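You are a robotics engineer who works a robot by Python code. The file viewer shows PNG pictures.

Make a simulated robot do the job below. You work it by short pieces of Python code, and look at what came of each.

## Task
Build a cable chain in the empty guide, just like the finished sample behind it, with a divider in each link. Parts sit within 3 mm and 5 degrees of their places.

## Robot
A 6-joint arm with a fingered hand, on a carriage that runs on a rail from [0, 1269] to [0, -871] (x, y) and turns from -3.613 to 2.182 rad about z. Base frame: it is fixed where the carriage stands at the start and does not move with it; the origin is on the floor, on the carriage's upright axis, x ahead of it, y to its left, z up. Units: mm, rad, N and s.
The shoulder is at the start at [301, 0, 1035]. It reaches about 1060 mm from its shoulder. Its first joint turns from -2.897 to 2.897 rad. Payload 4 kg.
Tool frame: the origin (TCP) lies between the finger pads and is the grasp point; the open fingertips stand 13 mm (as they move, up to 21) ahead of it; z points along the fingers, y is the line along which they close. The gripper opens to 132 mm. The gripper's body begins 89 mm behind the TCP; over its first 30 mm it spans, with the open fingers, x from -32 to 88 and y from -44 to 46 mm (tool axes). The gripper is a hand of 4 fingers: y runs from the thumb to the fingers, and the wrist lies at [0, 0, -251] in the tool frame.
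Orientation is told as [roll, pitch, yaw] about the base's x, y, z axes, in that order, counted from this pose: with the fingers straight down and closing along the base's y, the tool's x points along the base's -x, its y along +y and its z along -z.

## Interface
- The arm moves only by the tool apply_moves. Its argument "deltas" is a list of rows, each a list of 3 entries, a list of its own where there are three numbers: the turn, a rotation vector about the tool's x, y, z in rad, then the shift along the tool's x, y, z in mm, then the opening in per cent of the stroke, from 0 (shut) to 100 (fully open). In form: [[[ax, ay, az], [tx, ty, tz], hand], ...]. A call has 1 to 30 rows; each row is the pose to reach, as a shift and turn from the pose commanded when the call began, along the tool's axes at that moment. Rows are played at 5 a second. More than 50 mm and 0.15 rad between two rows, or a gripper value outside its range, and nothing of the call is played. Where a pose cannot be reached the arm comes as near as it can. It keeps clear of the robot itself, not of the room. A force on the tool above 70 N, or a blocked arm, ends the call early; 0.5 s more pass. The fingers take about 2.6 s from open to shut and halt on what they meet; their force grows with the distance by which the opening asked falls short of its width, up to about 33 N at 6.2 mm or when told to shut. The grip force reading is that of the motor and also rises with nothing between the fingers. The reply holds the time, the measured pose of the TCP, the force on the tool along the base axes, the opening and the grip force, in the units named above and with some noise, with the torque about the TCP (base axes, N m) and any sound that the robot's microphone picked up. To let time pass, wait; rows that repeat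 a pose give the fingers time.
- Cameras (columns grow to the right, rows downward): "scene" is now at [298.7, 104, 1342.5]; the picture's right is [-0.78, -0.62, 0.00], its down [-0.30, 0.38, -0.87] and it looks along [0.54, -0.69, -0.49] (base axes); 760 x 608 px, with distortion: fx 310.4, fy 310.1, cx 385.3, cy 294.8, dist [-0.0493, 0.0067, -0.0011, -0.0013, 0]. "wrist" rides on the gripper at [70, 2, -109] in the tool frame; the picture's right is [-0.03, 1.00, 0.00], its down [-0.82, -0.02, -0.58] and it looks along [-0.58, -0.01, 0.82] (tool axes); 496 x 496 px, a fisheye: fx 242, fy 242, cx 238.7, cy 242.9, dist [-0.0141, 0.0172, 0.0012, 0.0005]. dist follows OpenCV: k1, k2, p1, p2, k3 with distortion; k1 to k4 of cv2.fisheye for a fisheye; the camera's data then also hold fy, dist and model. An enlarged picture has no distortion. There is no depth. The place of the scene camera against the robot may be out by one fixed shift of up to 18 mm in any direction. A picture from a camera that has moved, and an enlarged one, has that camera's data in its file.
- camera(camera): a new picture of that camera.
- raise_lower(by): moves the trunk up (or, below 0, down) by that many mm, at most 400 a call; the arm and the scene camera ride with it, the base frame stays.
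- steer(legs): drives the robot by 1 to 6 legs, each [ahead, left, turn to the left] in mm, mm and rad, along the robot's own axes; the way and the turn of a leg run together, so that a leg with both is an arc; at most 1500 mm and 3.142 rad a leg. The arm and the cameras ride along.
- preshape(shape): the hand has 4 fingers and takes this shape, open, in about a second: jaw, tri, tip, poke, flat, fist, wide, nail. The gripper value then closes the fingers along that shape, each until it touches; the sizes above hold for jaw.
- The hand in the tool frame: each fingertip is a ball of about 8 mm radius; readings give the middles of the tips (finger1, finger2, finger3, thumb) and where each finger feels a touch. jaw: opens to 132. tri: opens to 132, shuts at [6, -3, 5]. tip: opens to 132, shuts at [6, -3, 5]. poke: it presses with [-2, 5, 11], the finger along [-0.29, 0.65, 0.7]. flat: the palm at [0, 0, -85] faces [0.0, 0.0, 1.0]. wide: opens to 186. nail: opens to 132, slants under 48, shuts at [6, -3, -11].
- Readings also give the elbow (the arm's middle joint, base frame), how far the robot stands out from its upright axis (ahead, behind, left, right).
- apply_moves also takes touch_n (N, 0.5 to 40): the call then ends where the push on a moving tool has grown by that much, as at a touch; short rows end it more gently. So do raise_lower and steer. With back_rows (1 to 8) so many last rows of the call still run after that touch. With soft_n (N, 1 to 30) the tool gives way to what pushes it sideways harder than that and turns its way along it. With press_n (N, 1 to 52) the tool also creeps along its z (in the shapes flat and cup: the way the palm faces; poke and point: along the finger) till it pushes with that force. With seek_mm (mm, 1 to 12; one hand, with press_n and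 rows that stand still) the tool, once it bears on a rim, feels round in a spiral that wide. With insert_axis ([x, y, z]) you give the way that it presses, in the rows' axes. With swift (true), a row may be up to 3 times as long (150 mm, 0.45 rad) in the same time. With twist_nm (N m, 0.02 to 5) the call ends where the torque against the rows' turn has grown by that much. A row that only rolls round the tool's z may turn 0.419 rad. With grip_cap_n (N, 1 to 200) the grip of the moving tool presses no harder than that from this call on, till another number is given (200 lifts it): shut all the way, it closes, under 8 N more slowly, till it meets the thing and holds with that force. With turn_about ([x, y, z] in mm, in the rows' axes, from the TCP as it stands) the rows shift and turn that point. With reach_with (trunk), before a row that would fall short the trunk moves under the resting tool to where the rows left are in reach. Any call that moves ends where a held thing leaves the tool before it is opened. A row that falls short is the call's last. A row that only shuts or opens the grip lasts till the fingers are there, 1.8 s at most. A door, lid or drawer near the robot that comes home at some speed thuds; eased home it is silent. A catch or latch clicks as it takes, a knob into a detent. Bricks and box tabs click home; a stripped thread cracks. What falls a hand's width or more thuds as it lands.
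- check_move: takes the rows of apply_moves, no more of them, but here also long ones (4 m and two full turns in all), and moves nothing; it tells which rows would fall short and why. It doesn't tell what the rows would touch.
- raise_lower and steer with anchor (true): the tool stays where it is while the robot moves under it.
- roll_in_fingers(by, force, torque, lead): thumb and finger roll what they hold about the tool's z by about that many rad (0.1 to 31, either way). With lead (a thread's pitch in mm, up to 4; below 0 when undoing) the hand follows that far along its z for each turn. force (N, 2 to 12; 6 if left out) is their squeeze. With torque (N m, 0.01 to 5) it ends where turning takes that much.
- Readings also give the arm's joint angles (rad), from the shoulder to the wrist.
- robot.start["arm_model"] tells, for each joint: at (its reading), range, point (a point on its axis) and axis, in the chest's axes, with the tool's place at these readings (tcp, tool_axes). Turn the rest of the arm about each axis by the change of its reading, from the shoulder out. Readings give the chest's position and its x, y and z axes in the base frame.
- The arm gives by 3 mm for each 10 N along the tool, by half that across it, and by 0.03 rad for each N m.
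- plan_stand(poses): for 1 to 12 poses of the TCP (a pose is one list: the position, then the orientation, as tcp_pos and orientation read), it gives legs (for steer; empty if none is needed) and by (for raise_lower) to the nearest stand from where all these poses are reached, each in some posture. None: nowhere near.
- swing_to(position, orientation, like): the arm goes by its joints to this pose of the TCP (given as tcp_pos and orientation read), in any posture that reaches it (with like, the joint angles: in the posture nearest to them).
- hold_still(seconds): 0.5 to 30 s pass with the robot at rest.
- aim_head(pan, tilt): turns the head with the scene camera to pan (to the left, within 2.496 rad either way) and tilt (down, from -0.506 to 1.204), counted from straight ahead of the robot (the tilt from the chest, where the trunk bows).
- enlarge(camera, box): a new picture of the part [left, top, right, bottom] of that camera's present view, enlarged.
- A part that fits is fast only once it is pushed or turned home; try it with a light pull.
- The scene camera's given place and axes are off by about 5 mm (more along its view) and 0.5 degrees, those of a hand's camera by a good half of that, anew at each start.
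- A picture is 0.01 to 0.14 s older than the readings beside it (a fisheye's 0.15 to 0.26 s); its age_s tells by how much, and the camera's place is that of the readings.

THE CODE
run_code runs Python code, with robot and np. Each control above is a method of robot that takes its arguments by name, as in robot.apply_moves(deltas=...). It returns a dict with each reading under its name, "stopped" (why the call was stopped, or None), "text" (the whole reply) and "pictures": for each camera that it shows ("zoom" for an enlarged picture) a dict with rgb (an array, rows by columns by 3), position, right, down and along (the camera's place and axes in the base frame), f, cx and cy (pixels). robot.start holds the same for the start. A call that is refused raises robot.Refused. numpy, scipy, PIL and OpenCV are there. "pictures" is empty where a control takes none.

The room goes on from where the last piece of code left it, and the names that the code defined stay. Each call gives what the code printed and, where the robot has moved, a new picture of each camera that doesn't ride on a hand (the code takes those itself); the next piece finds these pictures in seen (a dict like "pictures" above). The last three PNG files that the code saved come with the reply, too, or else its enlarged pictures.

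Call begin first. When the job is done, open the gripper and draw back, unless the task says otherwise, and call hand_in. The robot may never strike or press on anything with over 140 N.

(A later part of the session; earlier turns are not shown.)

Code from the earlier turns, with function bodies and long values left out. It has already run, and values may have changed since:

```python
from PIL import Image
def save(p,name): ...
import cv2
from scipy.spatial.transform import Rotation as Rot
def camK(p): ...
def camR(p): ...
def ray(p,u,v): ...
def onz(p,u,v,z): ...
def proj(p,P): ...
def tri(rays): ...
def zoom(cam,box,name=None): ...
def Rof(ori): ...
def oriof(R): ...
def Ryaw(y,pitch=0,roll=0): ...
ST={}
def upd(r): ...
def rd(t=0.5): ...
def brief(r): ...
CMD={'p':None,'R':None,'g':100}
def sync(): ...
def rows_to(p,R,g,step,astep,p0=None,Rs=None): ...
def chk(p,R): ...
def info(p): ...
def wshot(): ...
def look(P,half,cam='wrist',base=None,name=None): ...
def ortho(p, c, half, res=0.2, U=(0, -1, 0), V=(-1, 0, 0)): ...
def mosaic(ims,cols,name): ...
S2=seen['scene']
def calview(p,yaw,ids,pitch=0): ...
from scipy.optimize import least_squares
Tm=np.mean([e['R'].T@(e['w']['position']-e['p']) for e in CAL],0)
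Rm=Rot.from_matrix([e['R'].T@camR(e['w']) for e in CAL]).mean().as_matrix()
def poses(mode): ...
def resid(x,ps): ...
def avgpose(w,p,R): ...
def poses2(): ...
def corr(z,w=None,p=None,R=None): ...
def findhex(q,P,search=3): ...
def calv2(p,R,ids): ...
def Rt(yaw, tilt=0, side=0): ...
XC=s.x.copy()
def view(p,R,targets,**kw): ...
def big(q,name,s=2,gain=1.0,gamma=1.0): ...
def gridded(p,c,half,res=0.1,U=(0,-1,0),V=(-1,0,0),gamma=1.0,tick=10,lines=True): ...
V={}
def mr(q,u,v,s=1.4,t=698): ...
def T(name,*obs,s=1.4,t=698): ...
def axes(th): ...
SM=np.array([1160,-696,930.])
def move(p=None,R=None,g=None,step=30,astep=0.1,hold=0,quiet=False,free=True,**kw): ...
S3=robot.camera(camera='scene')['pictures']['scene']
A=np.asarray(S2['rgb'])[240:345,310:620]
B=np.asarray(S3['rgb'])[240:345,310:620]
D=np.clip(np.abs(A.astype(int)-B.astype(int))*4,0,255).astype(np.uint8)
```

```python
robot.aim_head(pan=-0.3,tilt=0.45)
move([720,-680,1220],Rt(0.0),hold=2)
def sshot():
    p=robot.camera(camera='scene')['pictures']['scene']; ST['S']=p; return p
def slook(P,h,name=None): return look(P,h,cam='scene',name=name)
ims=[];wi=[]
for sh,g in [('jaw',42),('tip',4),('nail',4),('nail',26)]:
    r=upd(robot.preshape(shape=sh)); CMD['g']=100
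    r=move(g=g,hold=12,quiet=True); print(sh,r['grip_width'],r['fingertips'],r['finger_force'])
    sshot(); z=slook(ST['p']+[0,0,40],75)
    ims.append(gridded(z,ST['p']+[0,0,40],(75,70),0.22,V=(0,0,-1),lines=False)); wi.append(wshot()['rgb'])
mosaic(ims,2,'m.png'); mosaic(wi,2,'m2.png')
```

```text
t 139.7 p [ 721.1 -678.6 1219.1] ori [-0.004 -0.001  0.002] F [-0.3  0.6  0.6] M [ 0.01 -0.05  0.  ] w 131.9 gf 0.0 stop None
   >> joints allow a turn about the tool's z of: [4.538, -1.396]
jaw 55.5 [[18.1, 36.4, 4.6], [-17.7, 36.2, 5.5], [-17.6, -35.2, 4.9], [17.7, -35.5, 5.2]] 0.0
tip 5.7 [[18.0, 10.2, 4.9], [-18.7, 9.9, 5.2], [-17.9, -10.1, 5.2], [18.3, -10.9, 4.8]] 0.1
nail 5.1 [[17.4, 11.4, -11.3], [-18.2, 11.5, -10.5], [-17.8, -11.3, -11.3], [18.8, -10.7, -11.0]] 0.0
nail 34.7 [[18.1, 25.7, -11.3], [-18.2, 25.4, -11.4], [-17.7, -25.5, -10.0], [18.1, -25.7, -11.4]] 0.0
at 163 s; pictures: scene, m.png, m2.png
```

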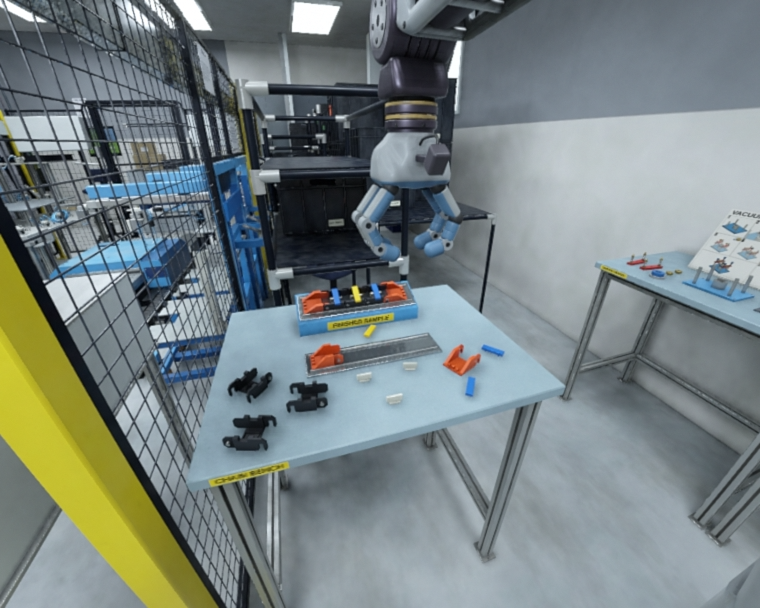

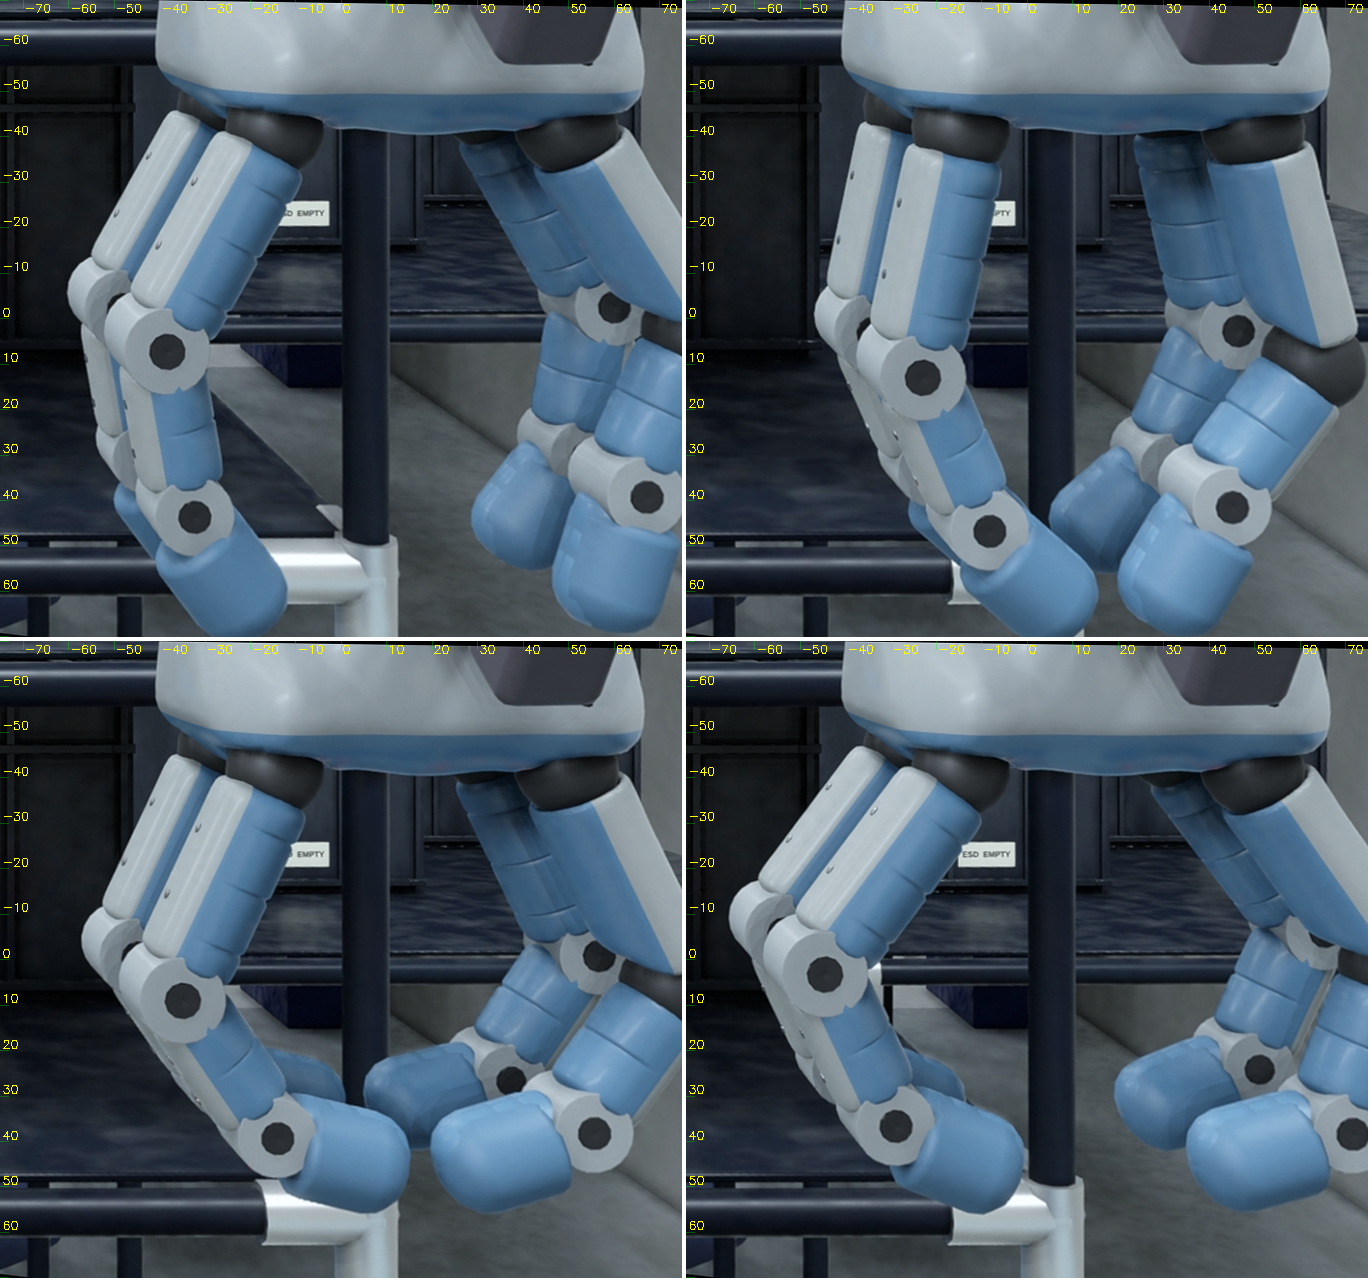

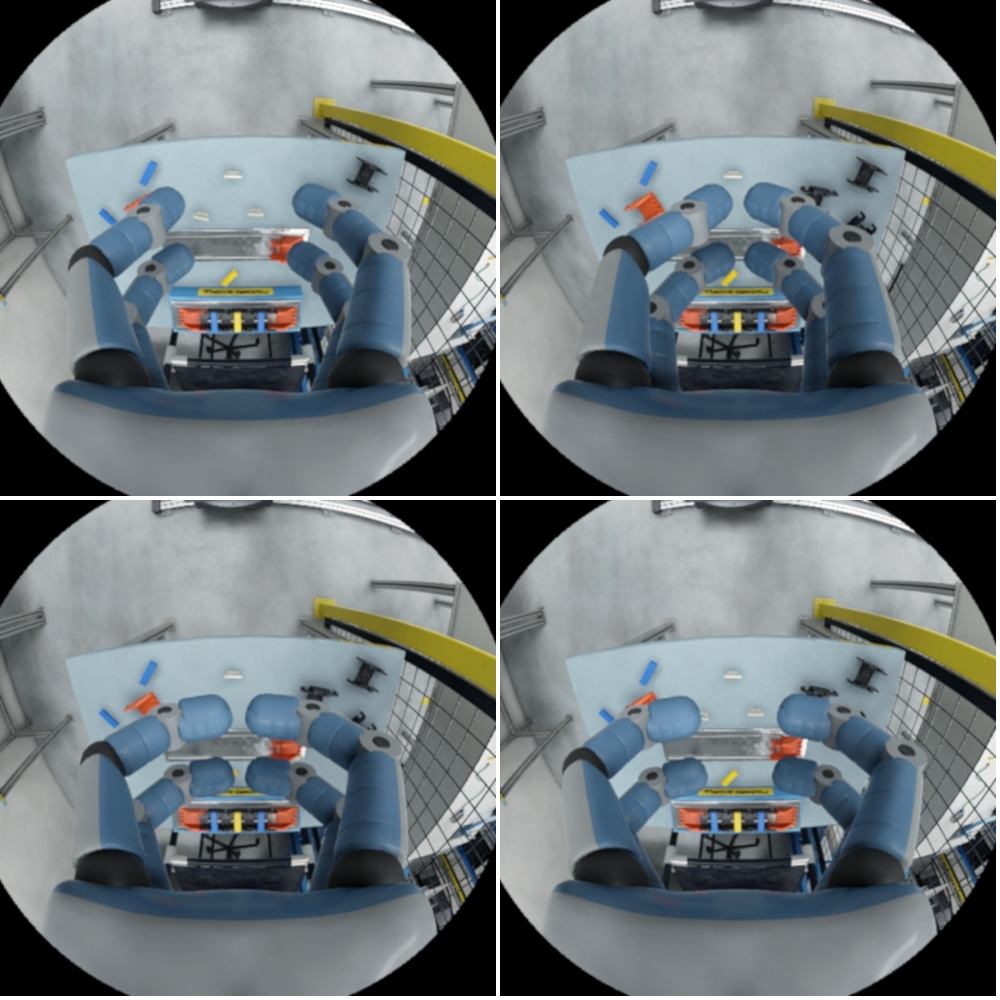

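```python
ims=[];wi=[]
for sh,g in [('tri',26),('tip',26),('flat',26),('wide',18),('poke',26),('jaw',26)]:
    r=upd(robot.preshape(shape=sh)); CMD['g']=100; print(sh,'open',r['grip_width'],r['fingertips'])
    r=move(g=g,hold=12,quiet=True); print(sh,r['grip_width'],r['fingertips'],r['finger_force'])
    sshot(); z=slook(ST['p']+[0,0,40],85)
    ims.append(gridded(z,ST['p']+[0,-10,30],(80,70),0.33,V=(0,0,-1),lines=False))
mosaic(ims,3,'m.png')
r=move(R=Rt(-np.pi/2-0.42),hold=2)
sshot(); z=slook(ST['p']+[0,0,20],60,'z.png')
```

```text
tri open 129.2 [[18.3, 73.8, 5.1], [-18.0, 73.8, 4.3], [-17.7, -74.3, 4.5], [17.9, -73.4, 6.0]]
tri 33.1 [[17.6, 24.6, 5.4], [-18.2, 24.7, 4.9], [-17.6, -24.9, 5.0], [18.4, -25.3, 6.1]] 0.0
tip open 125.9 [[18.5, 73.1, 4.8], [-18.2, 73.2, 5.4], [-18.0, -72.5, 5.5], [18.4, -74.6, 6.5]]
tip 34.0 [[18.2, 24.6, 4.7], [-18.1, 24.2, 5.4], [-18.1, -25.4, 5.2], [18.3, -24.5, 5.4]] 0.1
flat open 0.0 [[18.6, 29.9, 16.7], [-17.8, 10.7, 13.9], [-17.8, -10.1, 14.8], [18.1, 20.9, 2.9]]
flat 0.0 [[18.3, 31.1, 16.8], [-17.6, 8.6, 13.5], [-17.8, -10.1, 14.8], [18.5, 21.1, 3.3]] 0.1
wide open 146.0 [[18.3, 100.0, -10.8], [-18.0, 101.2, -11.2], [-18.1, -100.7, -11.3], [17.9, -93.5, -7.3]]
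wide 34.8 [[18.2, 25.0, 5.0], [-18.0, 25.4, 4.9], [-17.8, -24.1, 4.9], [17.6, -25.1, 4.9]] 0.0
poke open 0.2 [[16.8, 8.8, -31.1], [-17.9, 9.1, -31.1], [-18.2, -10.1, -31.4], [0.8, 3.0, 5.2]]
poke 0.2 [[17.9, 10.9, -33.1], [-17.9, 11.6, -33.7], [-18.1, -11.1, -33.5], [-0.2, 0.5, 5.1]] 0.2
jaw open 129.9 [[18.1, 70.4, 6.4], [-17.7, 70.6, 6.2], [-18.2, -69.6, 6.5], [17.2, -72.7, 6.4]]
jaw 34.0 [[17.9, 25.2, 4.3], [-17.2, 25.4, 5.4], [-18.2, -25.3, 4.9], [17.8, -24.6, 5.4]] 0.1
t 208.3 p [ 719.7 -680.2 1219.1] ori [-0.003 -0.004 -1.99 ] F [ 0.33  0.18 -0.25] M [ 0.02  0.   -0.03] w 34.0 gf 0.0 stop None
   >> joints allow a turn about the tool's z of: [2.443, -3.316]
at 208 s; pictures: scene, m.png, z.png
```

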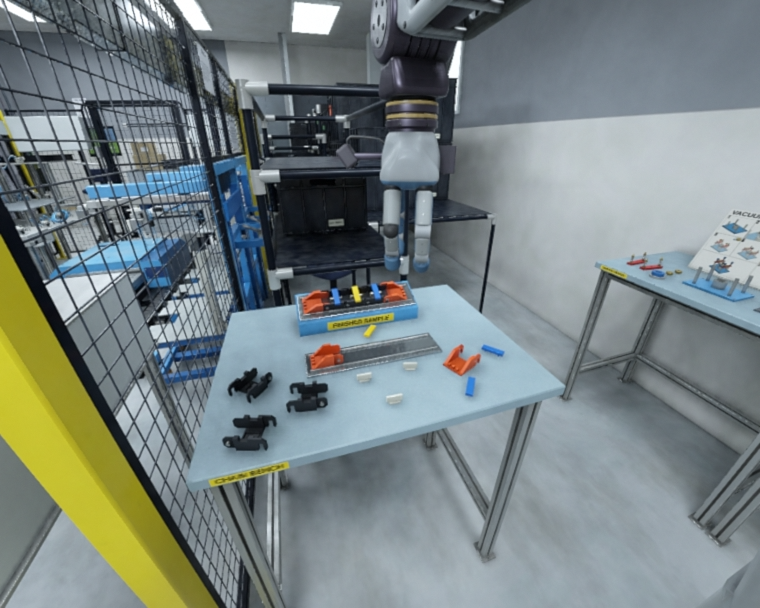

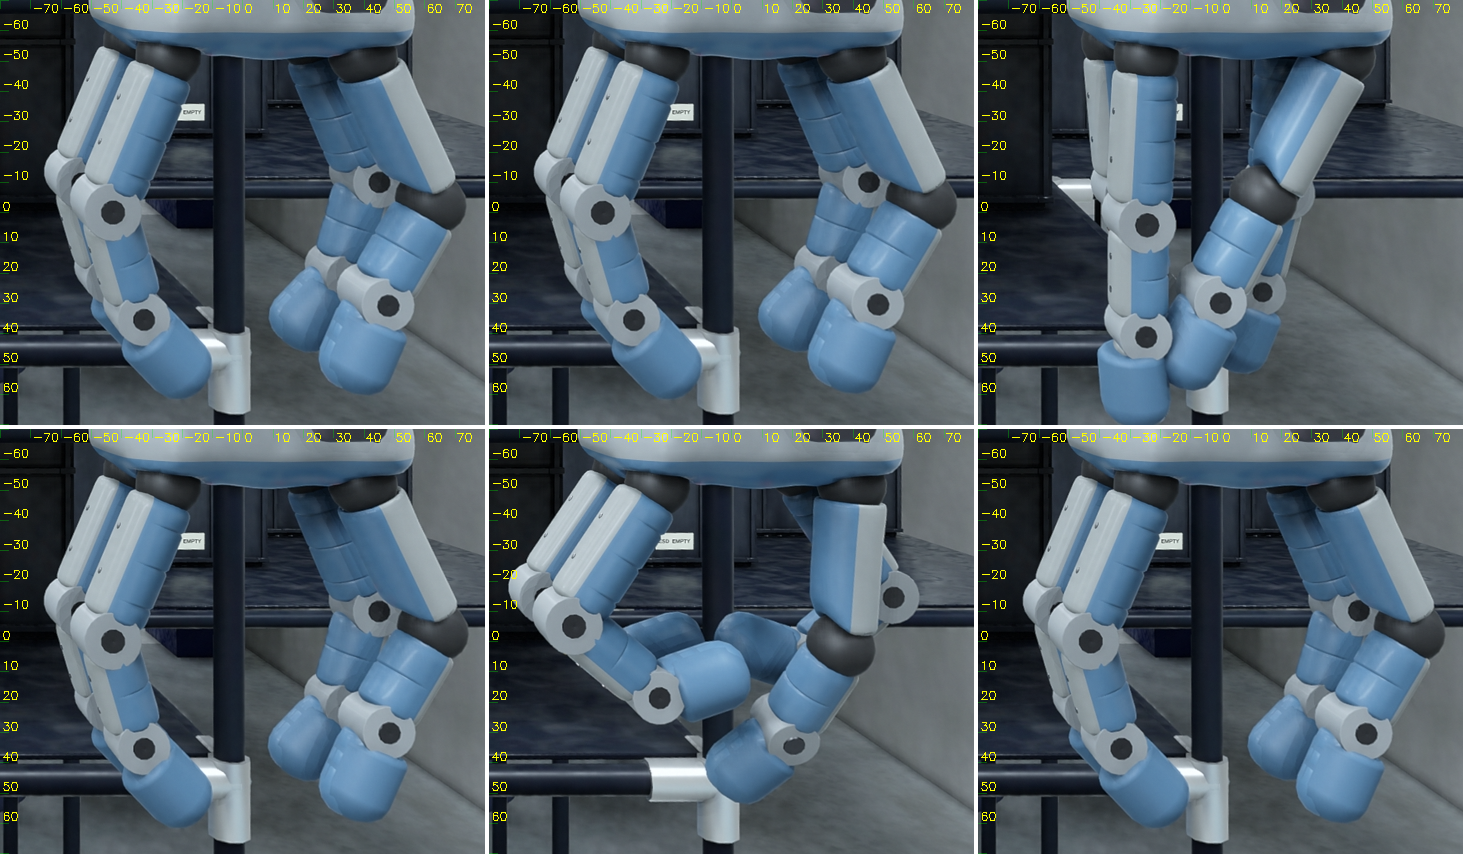

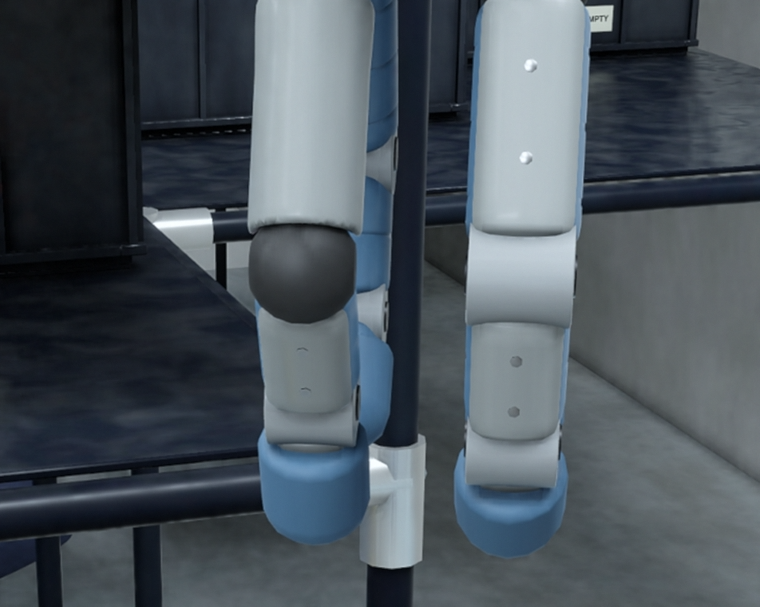

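```python
def tri_poly(P):
    P=np.array(P,float); idx=list(range(len(P)))
    A=sum(P[i,0]*P[(i+1)%len(P),1]-P[(i+1)%len(P),0]*P[i,1] for i in idx)
    if A<0: idx=idx[::-1]
    cr=lambda a,b,c:(b[0]-a[0])*(c[1]-a[1])-(b[1]-a[1])*(c[0]-a[0])
    out=[]
    while len(idx)>3:
        for k in range(len(idx)):
            a,b,c=idx[k-1],idx[k],idx[(k+1)%len(idx)]
            if cr(P[a],P[b],P[c])<=1e-9: continue
            if any(cr(P[a],P[b],P[j])>=0 and cr(P[b],P[c],P[j])>=0 and cr(P[c],P[a],P[j])>=0 for j in idx if j not in(a,b,c)): continue
            out.append((a,b,c)); idx.pop(k); break
        else: break
    out.append(tuple(idx[:3])); return out
class Model:
    def __init__(s): s.T=[];s.E=[];s.solids=[]
    def prism(s,prof,x0,x1,cross=True):
        n=len(prof); A=[np.array([x0,y,z],float) for y,z in prof]; B=[np.array([x1,y,z],float) for y,z in prof]
        for a,b,c in tri_poly(prof): s.T+=[(A[a],A[b],A[c]),(B[a],B[b],B[c])]
        for i in range(n):
            j=(i+1)%n; s.T+=[(A[i],A[j],B[j]),(A[i],B[j],B[i])]; s.E+=[(A[i],A[j]),(B[i],B[j])]
            if cross: s.E.append((A[i],B[i]))
        s.solids.append((np.array(prof,np.float32),min(x0,x1),max(x0,x1)))
    def box(s,x0,x1,y0,y1,z0,z1): s.prism([(y0,z0),(y1,z0),(y1,z1),(y0,z1)],x0,x1)
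    def inside(s,p):
        return any(x0<p[0]<x1 and cv2.pointPolygonTest(pr,(float(p[1]),float(p[2])),False)>0 for pr,x0,x1 in s.solids)
    def done(s,ds=1.0):
        s.T=np.array(s.T); P=[];D=[]
        for a,b in s.E:
            L=np.linalg.norm(b-a); d=(b-a)/L; n=max(1,int(L/ds))
            u=np.cross(d,[0.3,0.5,0.81]); u/=np.linalg.norm(u); v=np.cross(d,u)
            for i in range(n):
                p=a+(b-a)*(i+0.5)/n
                k=sum(s.inside(p+0.05*(np.cos(t)*u+np.sin(t)*v)) for t in np.arange(24)*np.pi/12+0.01)
                if k in (11,12,13,24) and L>2: continue
                P.append(p);D.append(d)
        s.P=np.array(P);s.D=np.array(D); return s
def occl(T,o,P,eps=0.3):
    d=P-o; L=np.linalg.norm(d,axis=1); d=d/L[:,None]
    e1=T[:,1]-T[:,0];e2=T[:,2]-T[:,0]; sv=o-T[:,0]; q=np.cross(sv,e1); n=np.cross(e1,e2); w=np.cross(e2,sv)
    a=-(d@n.T); a=np.where(np.abs(a)<1e-9,1e-9,a)
    u=(d@w.T)/a; v=(d@q.T)/a; t=np.sum(e2*q,1)[None]/a
    return np.any((u>1e-4)&(v>1e-4)&(u+v<1+1e-4)&(t>0)&(t<L[:,None]-eps),1)
H=31.
def hookprof(y0): return [(y0,1),(23.4,1),(25.5,5),(25.5,19.6),(34.5,19.6),(34.5,5),(36.6,1),(38,1),(41,7.5),(41,24),(34,H),(y0,H)]
tabprof=[(-18,2),(-18,28),(-35,28),(-41,22),(-41,8),(-35,2)]
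pinprof=[(-30+4*np.cos(t),15+4*np.sin(t)) for t in np.arange(16)*np.pi/8]
LINK=Model()
for sg in(1,-1):
    LINK.prism([(-18,0),(18,0),(18,H),(9,H),(8.25,H-2),(8.25,23),(-8.25,23),(-8.25,H-2),(-9,H),(-18,H)],20*sg,28*sg)
    LINK.prism(hookprof(18),24*sg,28*sg); LINK.prism(tabprof,20*sg,23.2*sg); LINK.prism(pinprof,23.2*sg,28*sg,False)
    LINK.box(6.6*sg,8.1*sg,-12.6,12.6,3,6); LINK.box(-8.1,8.1,12.6*sg,14.1*sg,3,6)
LINK.box(-20,20,-18,18,0,3); LINK.done()
FIX=Model()   # origin as a link's: pins at y=-30
for sg in(1,-1):
    FIX.prism([(-18,4),(29.5,4),(0.5,H),(-18,H)],20*sg,28*sg); FIX.prism(tabprof,20*sg,23.2*sg); FIX.prism(pinprof,23.2*sg,28*sg,False)
FIX.box(-28,28,-18,35.5,0,4); FIX.done()
END=Model()
for sg in(1,-1):
    END.prism([(18,4),(-29.5,4),(0.5,H),(18,H)],20*sg,28*sg); END.prism(hookprof(18),24*sg,28*sg)
END.box(-28,28,-35.5,18,0,4); END.done()
BAR=Model(); BAR.box(-28,28,-7.9,7.9,0,8)   # origin: underside of the bar
for sg in(1,-1): BAR.box(15.5*sg,19.5*sg,-7.9,7.9,-3,0)
BAR.done()
DIV=Model(); DIV.box(-2.5,2.5,-17,17,4,18); DIV.box(-6,6,-12,12,0,3); DIV.done(0.7)
def pose(t,yaw=0): return (np.array(t,float),Rot.from_euler('z',yaw).as_matrix())
def visible(M,X,q,others=()):
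    t,R=X; o=np.array(q['position']); vis=~occl(M.T,R.T@(o-t),M.P); Pw=M.P@R.T+t
    for M2,(t2,R2) in others: vis&=~occl(M2.T,R2.T@(o-t2),(Pw-t2)@R2)
    uv=proj(q,Pw); h,w=q['rgb'].shape[:2]
    vis&=(uv[:,0]>4)&(uv[:,0]<w-5)&(uv[:,1]>4)&(uv[:,1]<h-5)&((Pw-o)@np.array(q['along'])>10)
    return vis
from scipy.ndimage import map_coordinates, gaussian_filter
def fit(M,X,qs,dof=(0,1,2,3,4,5),ranges=(2.5,1.5,0.8,0.5,0.4),others=(),prior=None,mask=None,thr=1.0,verbose=True,sel=None):
    t,R=np.array(X[0],float),X[1].copy(); t0,R00=t.copy(),R.copy()
    ims=[gaussian_filter(255*(np.asarray(q['rgb']).astype(np.float32)/255)**0.7,(0.9,0.9,0)) for q in qs]
    for rg in ranges:
        data=[]
        for q,im in zip(qs,ims):
            vis=visible(M,(t,R),q,others)
            if sel is not None: vis&=sel(M.P)
            if not vis.any(): continue
            P=M.P[vis];Pw=P@R.T+t; uv=proj(q,Pw); tg=proj(q,Pw+0.5*M.D[vis]@R.T)-uv; ln=np.linalg.norm(tg,axis=1); tg/=ln[:,None]+1e-9; nr=np.c_[-tg[:,1],tg[:,0]]
            sc=q['f']/((Pw-q['position'])@np.array(q['along']))  # px per mm
            N=int(np.ceil(max(rg*np.median(sc),2.5)*2)); ks=np.arange(-N,N+1)*0.5
            prof=0
            for off in(-1.5,0,1.5):
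                xy=uv[:,None]+ks[None,:,None]*nr[:,None]+off*tg[:,None]
                prof=prof+np.stack([map_coordinates(im[...,c],[xy[...,1],xy[...,0]],order=1,mode='nearest') for c in range(3)],-1)/3
            g=np.linalg.norm(prof[:,2:]-prof[:,:-2],axis=-1)/np.sqrt(3); kk=ks[1:-1]
            pk=np.zeros_like(g,bool); pk[:,1:-1]=(g[:,1:-1]>=g[:,2:])&(g[:,1:-1]>g[:,:-2])&(g[:,1:-1]>thr)
            scr=np.where(pk,np.sqrt(g)*np.exp(-0.5*(kk/(0.35*N))**2),0); b=scr.argmax(1); ok=(scr.max(1)>0)&(ln>0.15*0.5*sc)
            i=np.arange(len(b)); b=np.clip(b,1,g.shape[1]-2); den=g[i,b-1]-2*g[i,b]+g[i,b+1]; sub=np.where(np.abs(den)>1e-6,0.5*(g[i,b-1]-g[i,b+1])/np.where(np.abs(den)>1e-6,den,1),0)
            tgt=uv+(kk[b]+0.5*np.clip(sub,-1,1))[:,None]*nr
            if mask is not None: ok&=mask(q,uv)
            wt=np.minimum(g[i,b]/5,1)**0.5
            if ok.any(): data.append((q,P[ok],tgt[ok],nr[ok],sc[ok],wt[ok]))
        def app(x):
            v=np.zeros(6); v[list(dof)]=x; return t+v[:3],Rot.from_rotvec(v[3:]/50).as_matrix()@R
        def res(x):
            tt,RR=app(x); out=[np.sum((proj(q,P@RR.T+tt)-tg_)*n_,1)/s_*w_ for q,P,tg_,n_,s_,w_ in data]
            if prior is not None: out.append(np.r_[tt-t0,50*Rot.from_matrix(RR@R00.T).as_rotvec()]*np.array(prior))
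            return np.concatenate(out)
        s=least_squares(res,np.zeros(len(dof)),loss='cauchy',f_scale=max(rg/4,0.12)); t,R=app(s.x)
    if verbose: print('fit t',t,'rpy deg',np.degrees(Rot.from_matrix(R).as_euler('xyz')),'n',len(s.fun),'med',round(float(np.median(np.abs(s.fun))),3))
    return t,R
def overlay(q,items,s=1.4,gamma=0.7):
    im=big(q,None,s,gamma=gamma).copy()
    for k,(M,X) in enumerate(items):
        vis=visible(M,X,q,[it for j,it in enumerate(items) if j!=k]); uv=(proj(q,M.P[vis]@X[1].T+X[0])+0.5)*s-0.5
        for u,v in uv: cv2.circle(im,(int(round(u*16)),int(round(v*16))),14,[(0,255,0),(255,0,255),(255,255,0),(0,255,255)][k%4],-1,cv2.LINE_AA,4)
    return im
XB=pose([858.8,-518.6,861],np.radians(-8.3))
for k in ['B_front','B_left','B_top']: fit(LINK,XB,[V[k]])
XB=fit(LINK,XB,[V[k] for k in ['B_front','B_left','B_top']])
XF=pose([980,-570.5,866]); 
for k in ['b_top','b_front']: fit(FIX,XF,[V[k]])
XF=fit(FIX,XF,[V['b_top'],V['b_front']])
mosaic([overlay(V[k],[(LINK,XB)],gamma=0.55) for k in ['B_front','B_left','B_top']]+[overlay(V['b_front'],[(FIX,XF)])],2,'m.png')
```

```text
fit t [ 859.083 -518.76   860.417] rpy deg [-0.017 -0.168 -8.706] n 911 med 0.071
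fit t [ 858.273 -519.713  860.446] rpy deg [-0.053  0.137 -8.746] n 1086 med 0.091
fit t [ 858.773 -519.138  860.035] rpy deg [-0.218  0.477 -8.818] n 1065 med 0.147
fit t [ 858.305 -519.003  861.087] rpy deg [-0.163  0.075 -8.875] n 2819 med 0.17
fit t [ 979.484 -570.6    866.736] rpy deg [ 0.951  0.519 -0.146] n 638 med 0.095
fit t [ 979.334 -570.49   866.908] rpy deg [ 0.286  0.063 -0.022] n 582 med 0.093
fit t [ 979.56  -570.615  866.645] rpy deg [ 0.335  0.174 -0.094] n 1227 med 0.122
at 208 s; pictures: m.png
```

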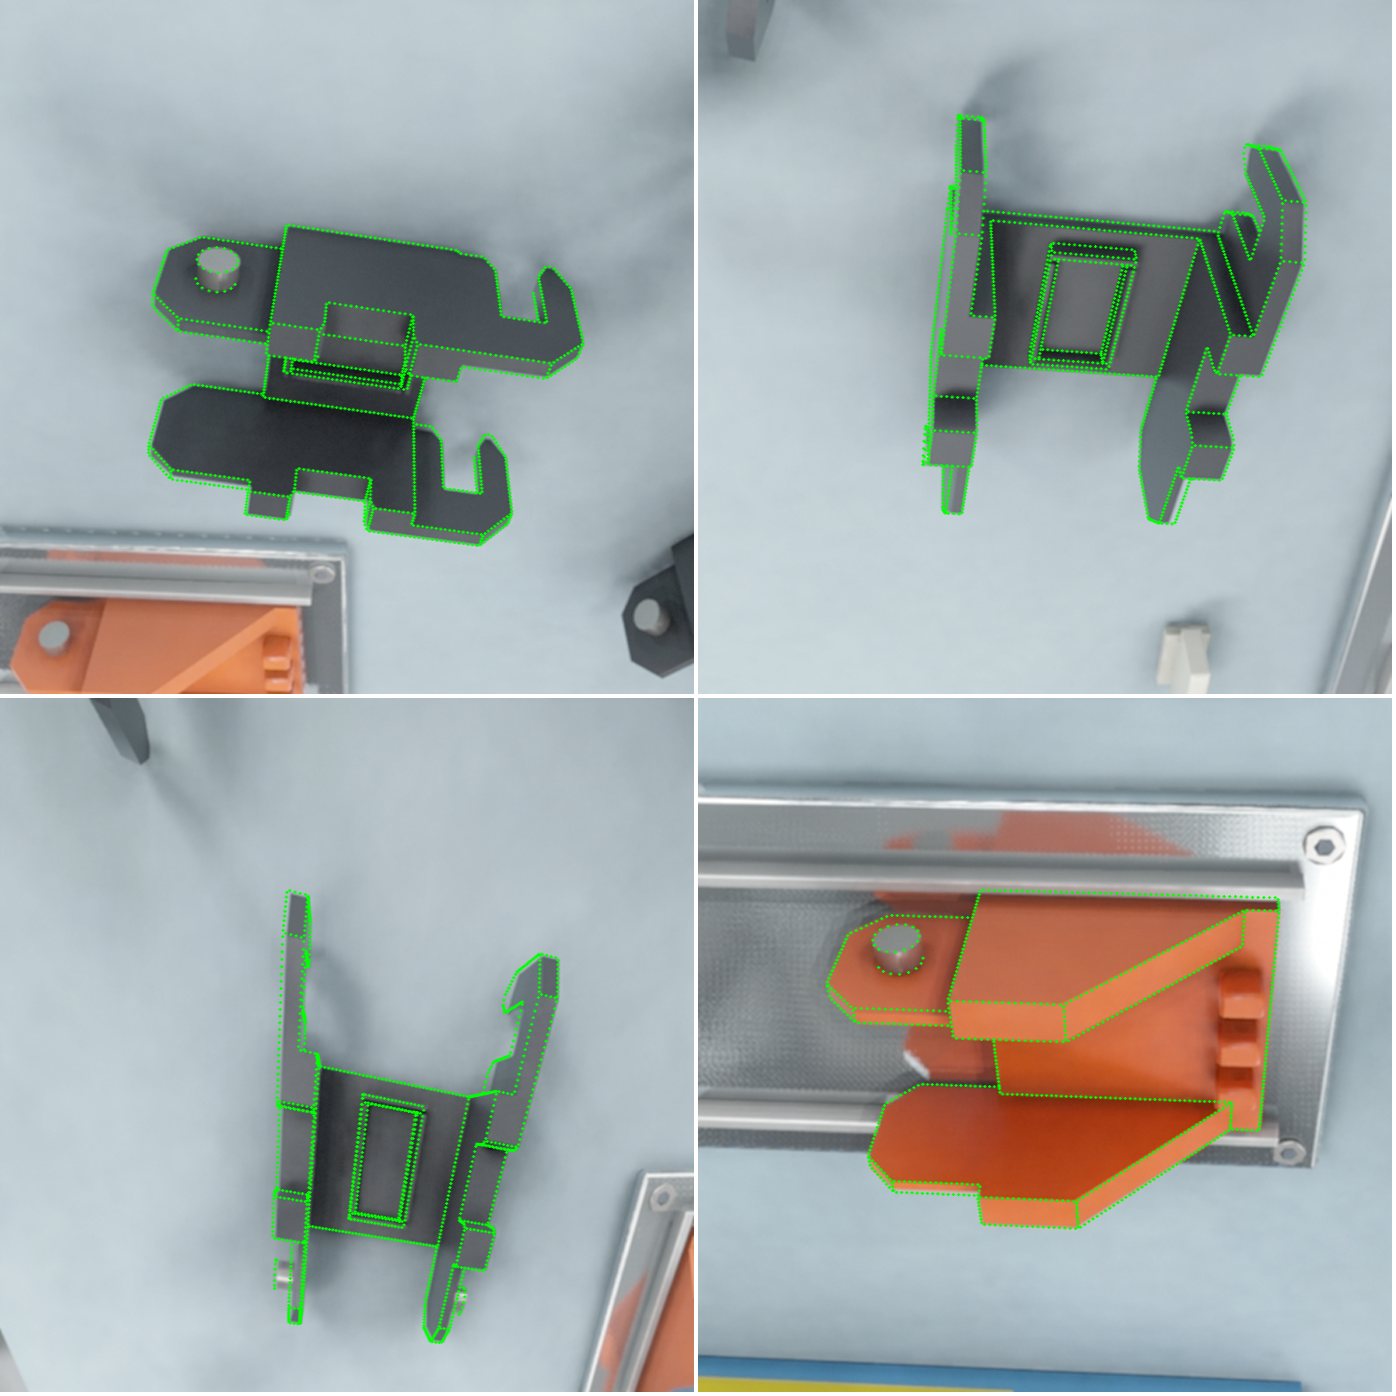

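```python
robot.aim_head(pan=-0.25,tilt=0.7)
ZT=860.6
def yawof(X): return Rot.from_matrix(X[1]).as_euler('xyz')[2]
def gpose(X,off,yaw_add=-np.pi/2,tilt=0):
    y=yawof(X); return X[0]+Rot.from_euler('z',y).as_matrix()@np.array(off,float),Rt(y+yaw_add,tilt)
move([820,-620,1050],Rt(-np.pi/2),g=60,quiet=True)
XB=pose([858.6,-519.1,ZT],np.radians(-8.8))
p,R=gpose(XB,[0,3,26])
q,=view(p+[0,0,35],R,[(XB[0]+[0,0,15],60)]); brief(ST['r'])
X=fit(LINK,XB,[q])
Image.fromarray(overlay(q,[(LINK,X)],gamma=0.6)).save('m.png')
```

```text
t 213.1 p [ 858.9 -516.2  920. ] ori [ 0.001  0.001 -1.726] F [ 0.52 -0.19 -0.65] M [ 0.04 -0.02 -0.02] w 78.3 gf 0.0 stop None
   >> joints allow a turn about the tool's z of: [2.443, -3.491]
fit t [ 858.374 -519.804  860.922] rpy deg [ 0.008  0.134 -8.829] n 1110 med 0.097
at 213 s; pictures: scene, m.png
```

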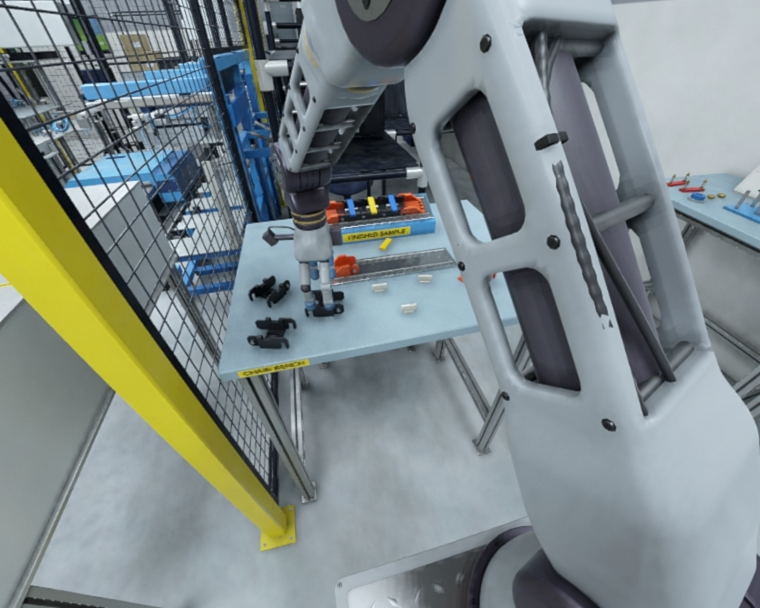

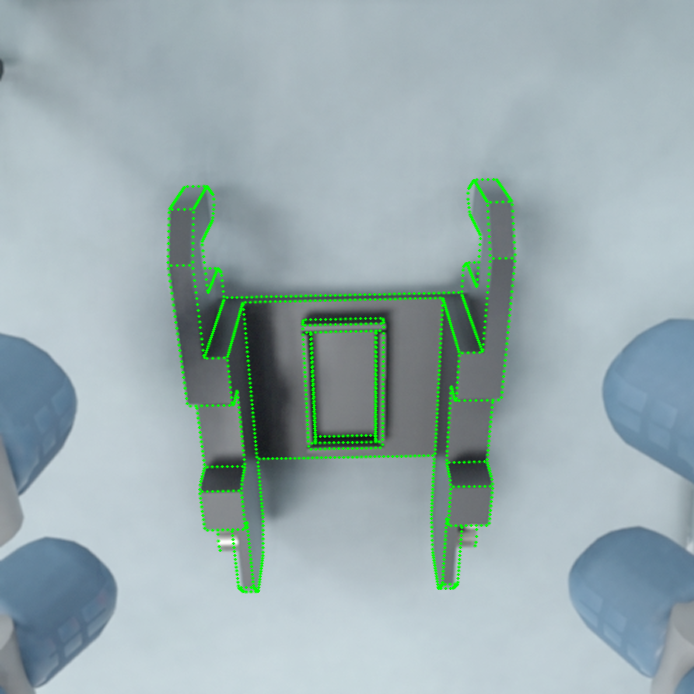

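```python
XB=pose([858.5,-519.4,ZT],np.radians(-8.8))
p,R=gpose(XB,[0,3.5,26])
r=move(p,R,step=8,touch_n=5,hold=1)
if not r['stopped']:
    r=move(g=30,hold=10,grip_cap_n=15); print(r['text'])
    wshot(); q=corr(look(XB[0]+[0,0,15],55)); X=fit(LINK,XB,[q]); im1=overlay(q,[(LINK,X)],gamma=0.6)
    r=move(p+[0,0,45],R,step=8,hold=3); print(r['fingertips'])
    wshot(); q=corr(look(XB[0]+[0,0,60],55)); X=fit(LINK,(X[0]+[0,0,45],X[1]),[q]); im2=overlay(q,[(LINK,X)],gamma=0.6)
    mosaic([im1,im2],2,'m.png')
```

```text
t 214.9 p [ 856.8 -516.6  884.8] ori [ 0.001  0.001 -1.726] F [ 0.2 -0.3  0.5] M [-0.04  0.    0.03] w 78.3 gf 0.1 stop None
   >> joints allow a turn about the tool's z of: [2.443, -3.491]
t 218.1 p [ 856.9 -516.5  885. ] ori [ 0.001  0.001 -1.726] F [-0.04 -0.1  -0.11] M [-0.03  0.02 -0.01] w 51.1 gf 15.4 stop None
   >> touch: [[18.3, 28.2, 5.1], [-18.0, 28.4, 4.5], [-18.1, -27.5, 5.1], [17.6, -27.6, 5.2]]
   >> joints allow a turn about the tool's z of: [2.443, -3.491]
clock: 218.1
tcp_pos: [856.9, -516.5, 885.0]
orientation: [0.001, 0.001, -1.726]
contact_force: [-0.2, 0.6, 0.5]
mean force: [-0.04, -0.1, -0.11]
moment: [-0.03, 0.02, -0.01]
grip_width: 51.1
finger_force: 15.4
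shape: jaw
fingertips: [[18.3, 33.2, 5.8], [-17.9, 33.1, 4.9], [-17.6, -32.5, 5.0], [17.5, -32.9, 5.4]]
touch: [[18.3, 28.2, 5.1], [-18.0, 28.4, 4.5], [-18.1, -27.5, 5.1], [17.6, -27.6, 5.2]]
joint angles: [-0.305, 0.616, 0.0, 1.684, 0.003, 0.84, 0.461]
elbow: [564.0, -610.4, 1356.6]
joints allow a turn about the tool's z of: [2.443, -3.491]
trunk travel left (down, up): [-350.0, 278.0]
robot x, y, heading: [-3.3, -695.0, 0.006]
stands out: [929.0, 300.0, 2196.0, 405.0]
chest position: [300.6, -694.6, 1034.3]
chest axes: [[1.0, 0.0033, 0.0], [-0.0033, 1.0, 0.0], [0.0, 0.0, 1.0]]
head pan, tilt: [-0.248, 0.7]
fit t [ 857.83  -519.084  861.09 ] rpy deg [-0.545  0.228 -8.805] n 1061 med 0.093
t 220.0 p [ 858.8 -517.   932.4] ori [ 0.001  0.001 -1.726] F [0.22 0.13 0.05] M [-0.01 -0.01  0.  ] w 51.1 gf 15.1 stop None
   >> touch: [[18.1, 28.4, 5.3], [-17.9, 27.2, 4.8], [-17.8, -27.8, 5.4], [18.0, -27.5, 5.7]]
   >> joints allow a turn about the tool's z of: [2.443, -3.491]
[[18.3, 33.2, 5.8], [-17.9, 33.1, 4.9], [-17.6, -32.5, 5.0], [17.5, -32.9, 5.4]]
fit t [ 858.901 -519.555  908.021] rpy deg [-0.411  0.233 -8.831] n 1033 med 0.11
at 220 s; pictures: scene, m.png
```

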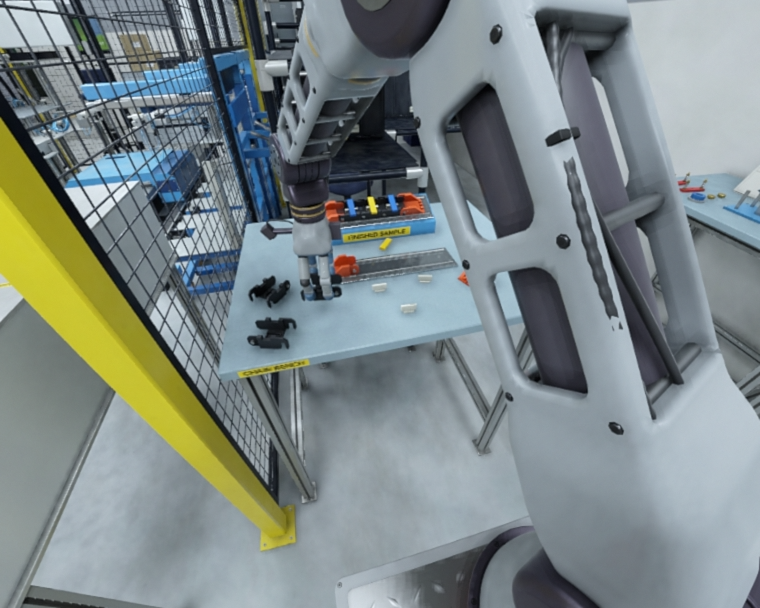

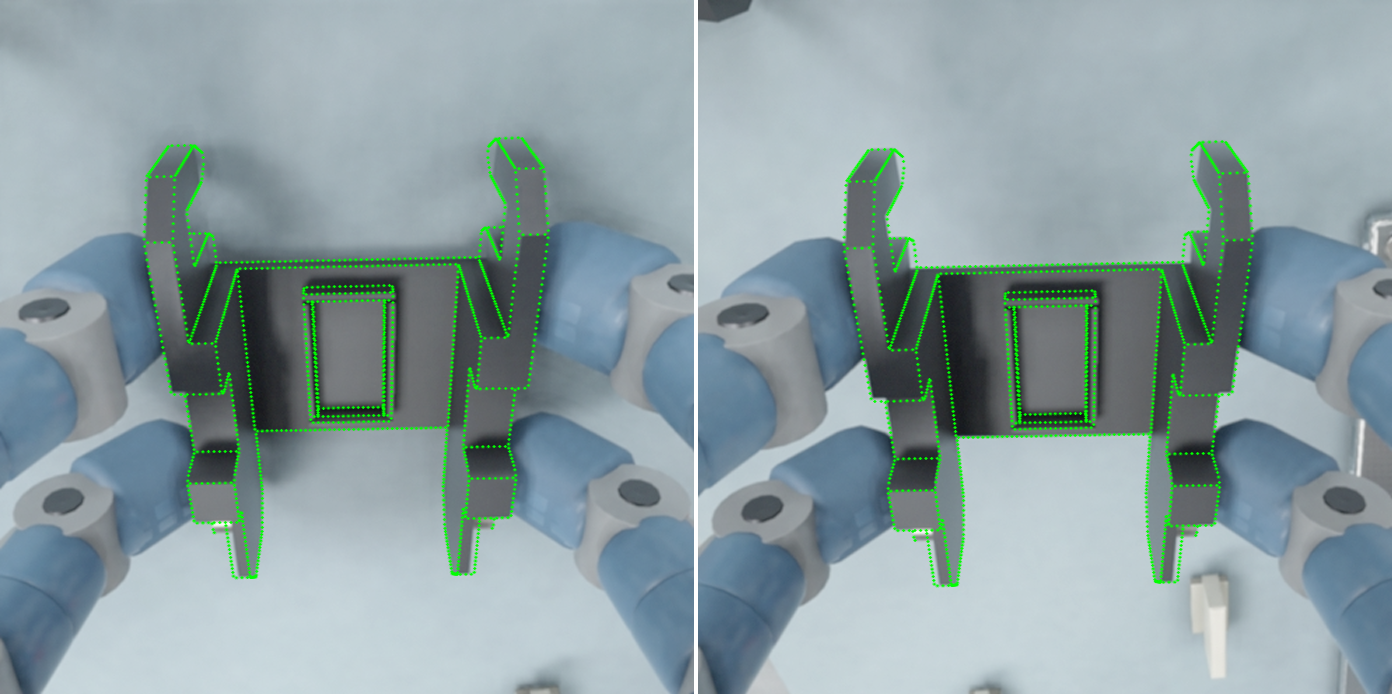

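```python
def toolpose_from_cam(q):
    # tool pose consistent with this picture's (corrected) camera pose
    Rc=camR(q)@Rot.from_rotvec(XC[3:6]).as_matrix().T; o=np.array(q['position'])-Rc@XC[:3]
    R=Rc@Rm.T; return o-R@Tm,R
def inhand(X,q):
    p,R=toolpose_from_cam(q); return R.T@(X[0]-p),R.T@X[1]
def held_world(G,q=None):
    p,R=(ST['p'],ST['R']) if q is None else toolpose_from_cam(q)
    return p+R@G[0],R@G[1]
def tool_for(G,X):
    R=X[1]@G[1].T; return X[0]-R@G[0],R
def notblue(q,uv):
    im=np.asarray(q['rgb']).astype(np.float32); m=((im[...,2]-im[...,0])>0.28*im[...,2])&(im[...,2]>50)
    m=cv2.dilate(m.astype(np.uint8),np.ones((5,5),np.uint8))
    return m[np.clip(uv[:,1].round().astype(int),0,m.shape[0]-1),np.clip(uv[:,0].round().astype(int),0,m.shape[1]-1)]==0
G=inhand(X,q); print(G[0],Rot.from_matrix(G[1]).as_rotvec())
ZG=866.0
move(CMD['p']+[0,0,25],quiet=True)
p,R=tool_for(G,pose([980,-630.6,ZG+60]))
move(p,R,step=20,quiet=True)
p,R=tool_for(G,pose([980,-630.6,ZG+36]))
r=move(p,R,step=8,hold=3,touch_n=4)
def measure(Mh,G,fixed,c,half,dofF=(0,1,2,3,4,5),name='m.png',gamma=0.6,priorF=(0.3,0.3,0.3,3,3,3)):
    wshot(); q=corr(look(c,half)); Xh=held_world(G,q)
    Xh=fit(Mh,Xh,[q],mask=notblue if Mh is not BAR else None,ranges=(1.5,0.8,0.5,0.4))
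    out=[]
    for k,(M,X) in enumerate(fixed):
        out.append((M,fit(M,X,[q],others=[(Mh,Xh)]+[f for j,f in enumerate(fixed) if j!=k],dof=dofF,mask=notblue,prior=priorF,ranges=(2,1.2,0.8,0.5,0.4))))
    if name: Image.fromarray(overlay(q,[(Mh,Xh)]+out,s=2,gamma=gamma)).save(name)
    return q,Xh,[o[1] for o in out]
XF=pose([979.8,-570.6,866.3])
q,Xh,(Xf,)=measure(LINK,G,[(FIX,XF)],[980,-600,900],62)
print('rel',Xf[1].T@(Xh[0]-Xf[0]),np.degrees(Rot.from_matrix(Xf[1].T@Xh[1]).as_euler('xyz')))
```

```text
[-2.338  0.442 24.723] [2.22  2.218 0.017]
t 224.7 p [ 978.6 -628.7  927.4] ori [ 0.002  0.007 -1.572] F [ 0.2  -0.09 -0.59] M [0.01 0.02 0.  ] w 51.0 gf 15.3 stop None
   >> touch: [[17.9, 27.6, 4.6], [-18.0, 27.3, 4.8], [-18.6, -27.9, 5.0], [18.0, -28.2, 5.2]]
   >> joints allow a turn about the tool's z of: [2.793, -2.967]
fit t [ 978.453 -631.042  902.368] rpy deg [-0.1    0.255  0.07 ] n 910 med 0.161
fit t [ 979.275 -571.093  866.953] rpy deg [ 0.635  0.393 -0.204] n 632 med 0.145
rel [ -0.852 -59.556  36.072] [-0.737 -0.135  0.275]
at 225 s; pictures: scene, m.png
```

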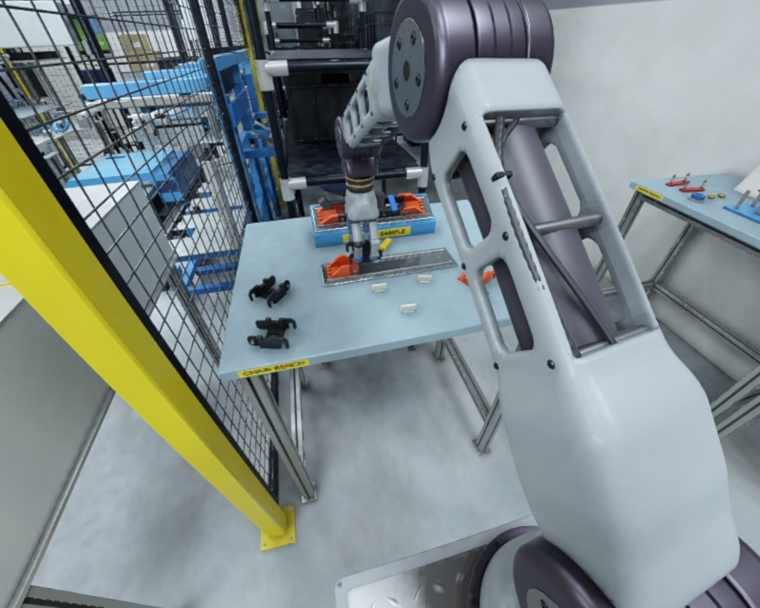

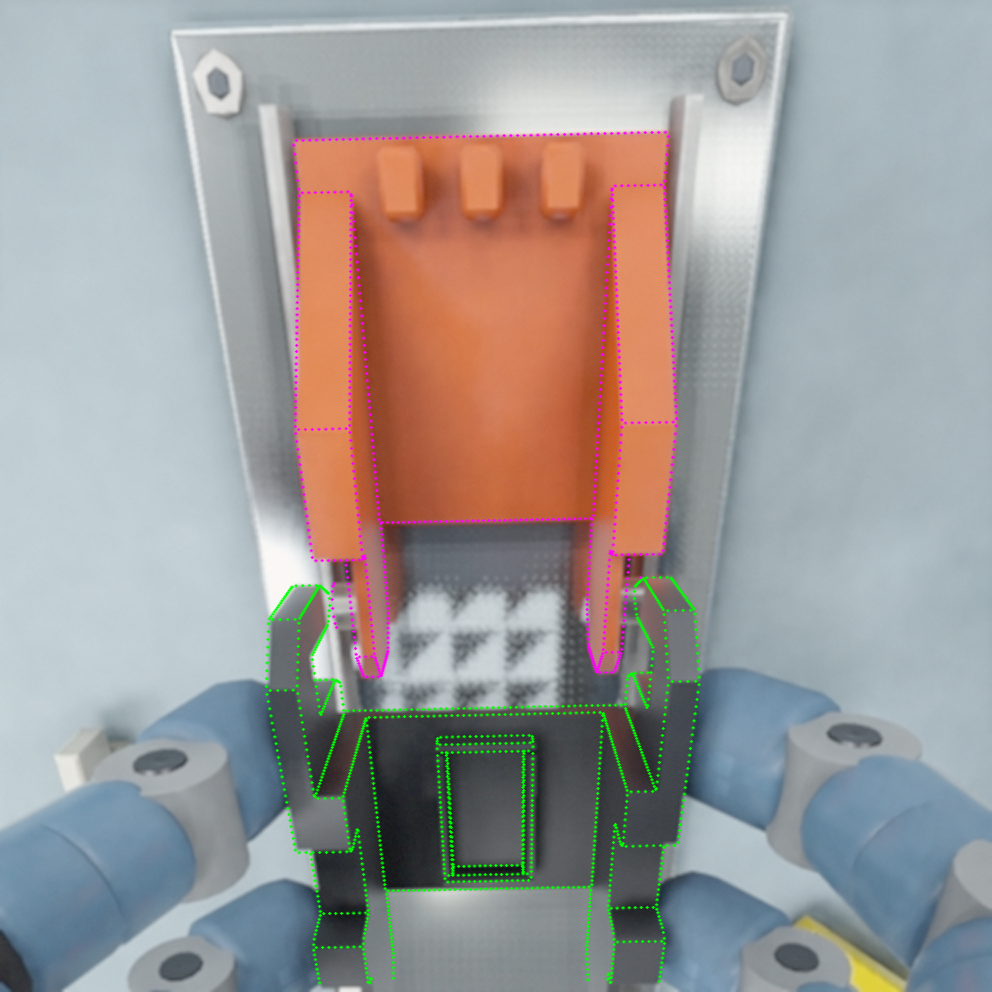

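```python
def nudge(d,rv=(0,0,0),about=None,**kw):
    Rr=Rot.from_rotvec(np.array(rv,float)).as_matrix(); p=CMD['p']+np.array(d,float)
    if about is not None:
        off=ST['p']-np.array(about); p=p+Rr@off-off
    kw.setdefault('free',False); kw.setdefault('hold',2)
    return move(p,Rr@CMD['R'],**kw)
def rel(Xh,Xf): 
    d=Xh[0]-Xf[0]; e=np.degrees(Rot.from_matrix(Xh[1]@Xf[1].T).as_euler('xyz')); print('rel world',d,'rpy',e); return d,e
r=nudge([0.85,0,-4],step=2,touch_n=3)
q,Xh,(Xf,)=measure(LINK,G,[(FIX,XF)],[980,-612,895],55); rel(Xh,Xf)
```

```text
t 225.9 p [ 980.6 -629.6  923.2] ori [ 0.002  0.007 -1.572] F [-0.02  0.12 -0.72] M [-0.03 -0.04 -0.02] w 51.0 gf 15.2 stop None
   >> touch: [[18.0, 27.7, 5.0], [-17.7, 28.1, 4.7], [-17.4, -28.7, 4.1], [18.4, -27.6, 5.0]]
   >> joints allow a turn about the tool's z of: [2.793, -2.967]
fit t [ 980.887 -631.512  898.098] rpy deg [-0.219  0.143  0.002] n 944 med 0.123
fit t [ 980.56  -571.597  866.862] rpy deg [-0.336  0.144 -0.152] n 443 med 0.064
rel world [  0.328 -59.915  31.236] rpy [ 0.118 -0.002  0.154]
at 226 s; pictures: scene, m.png
```

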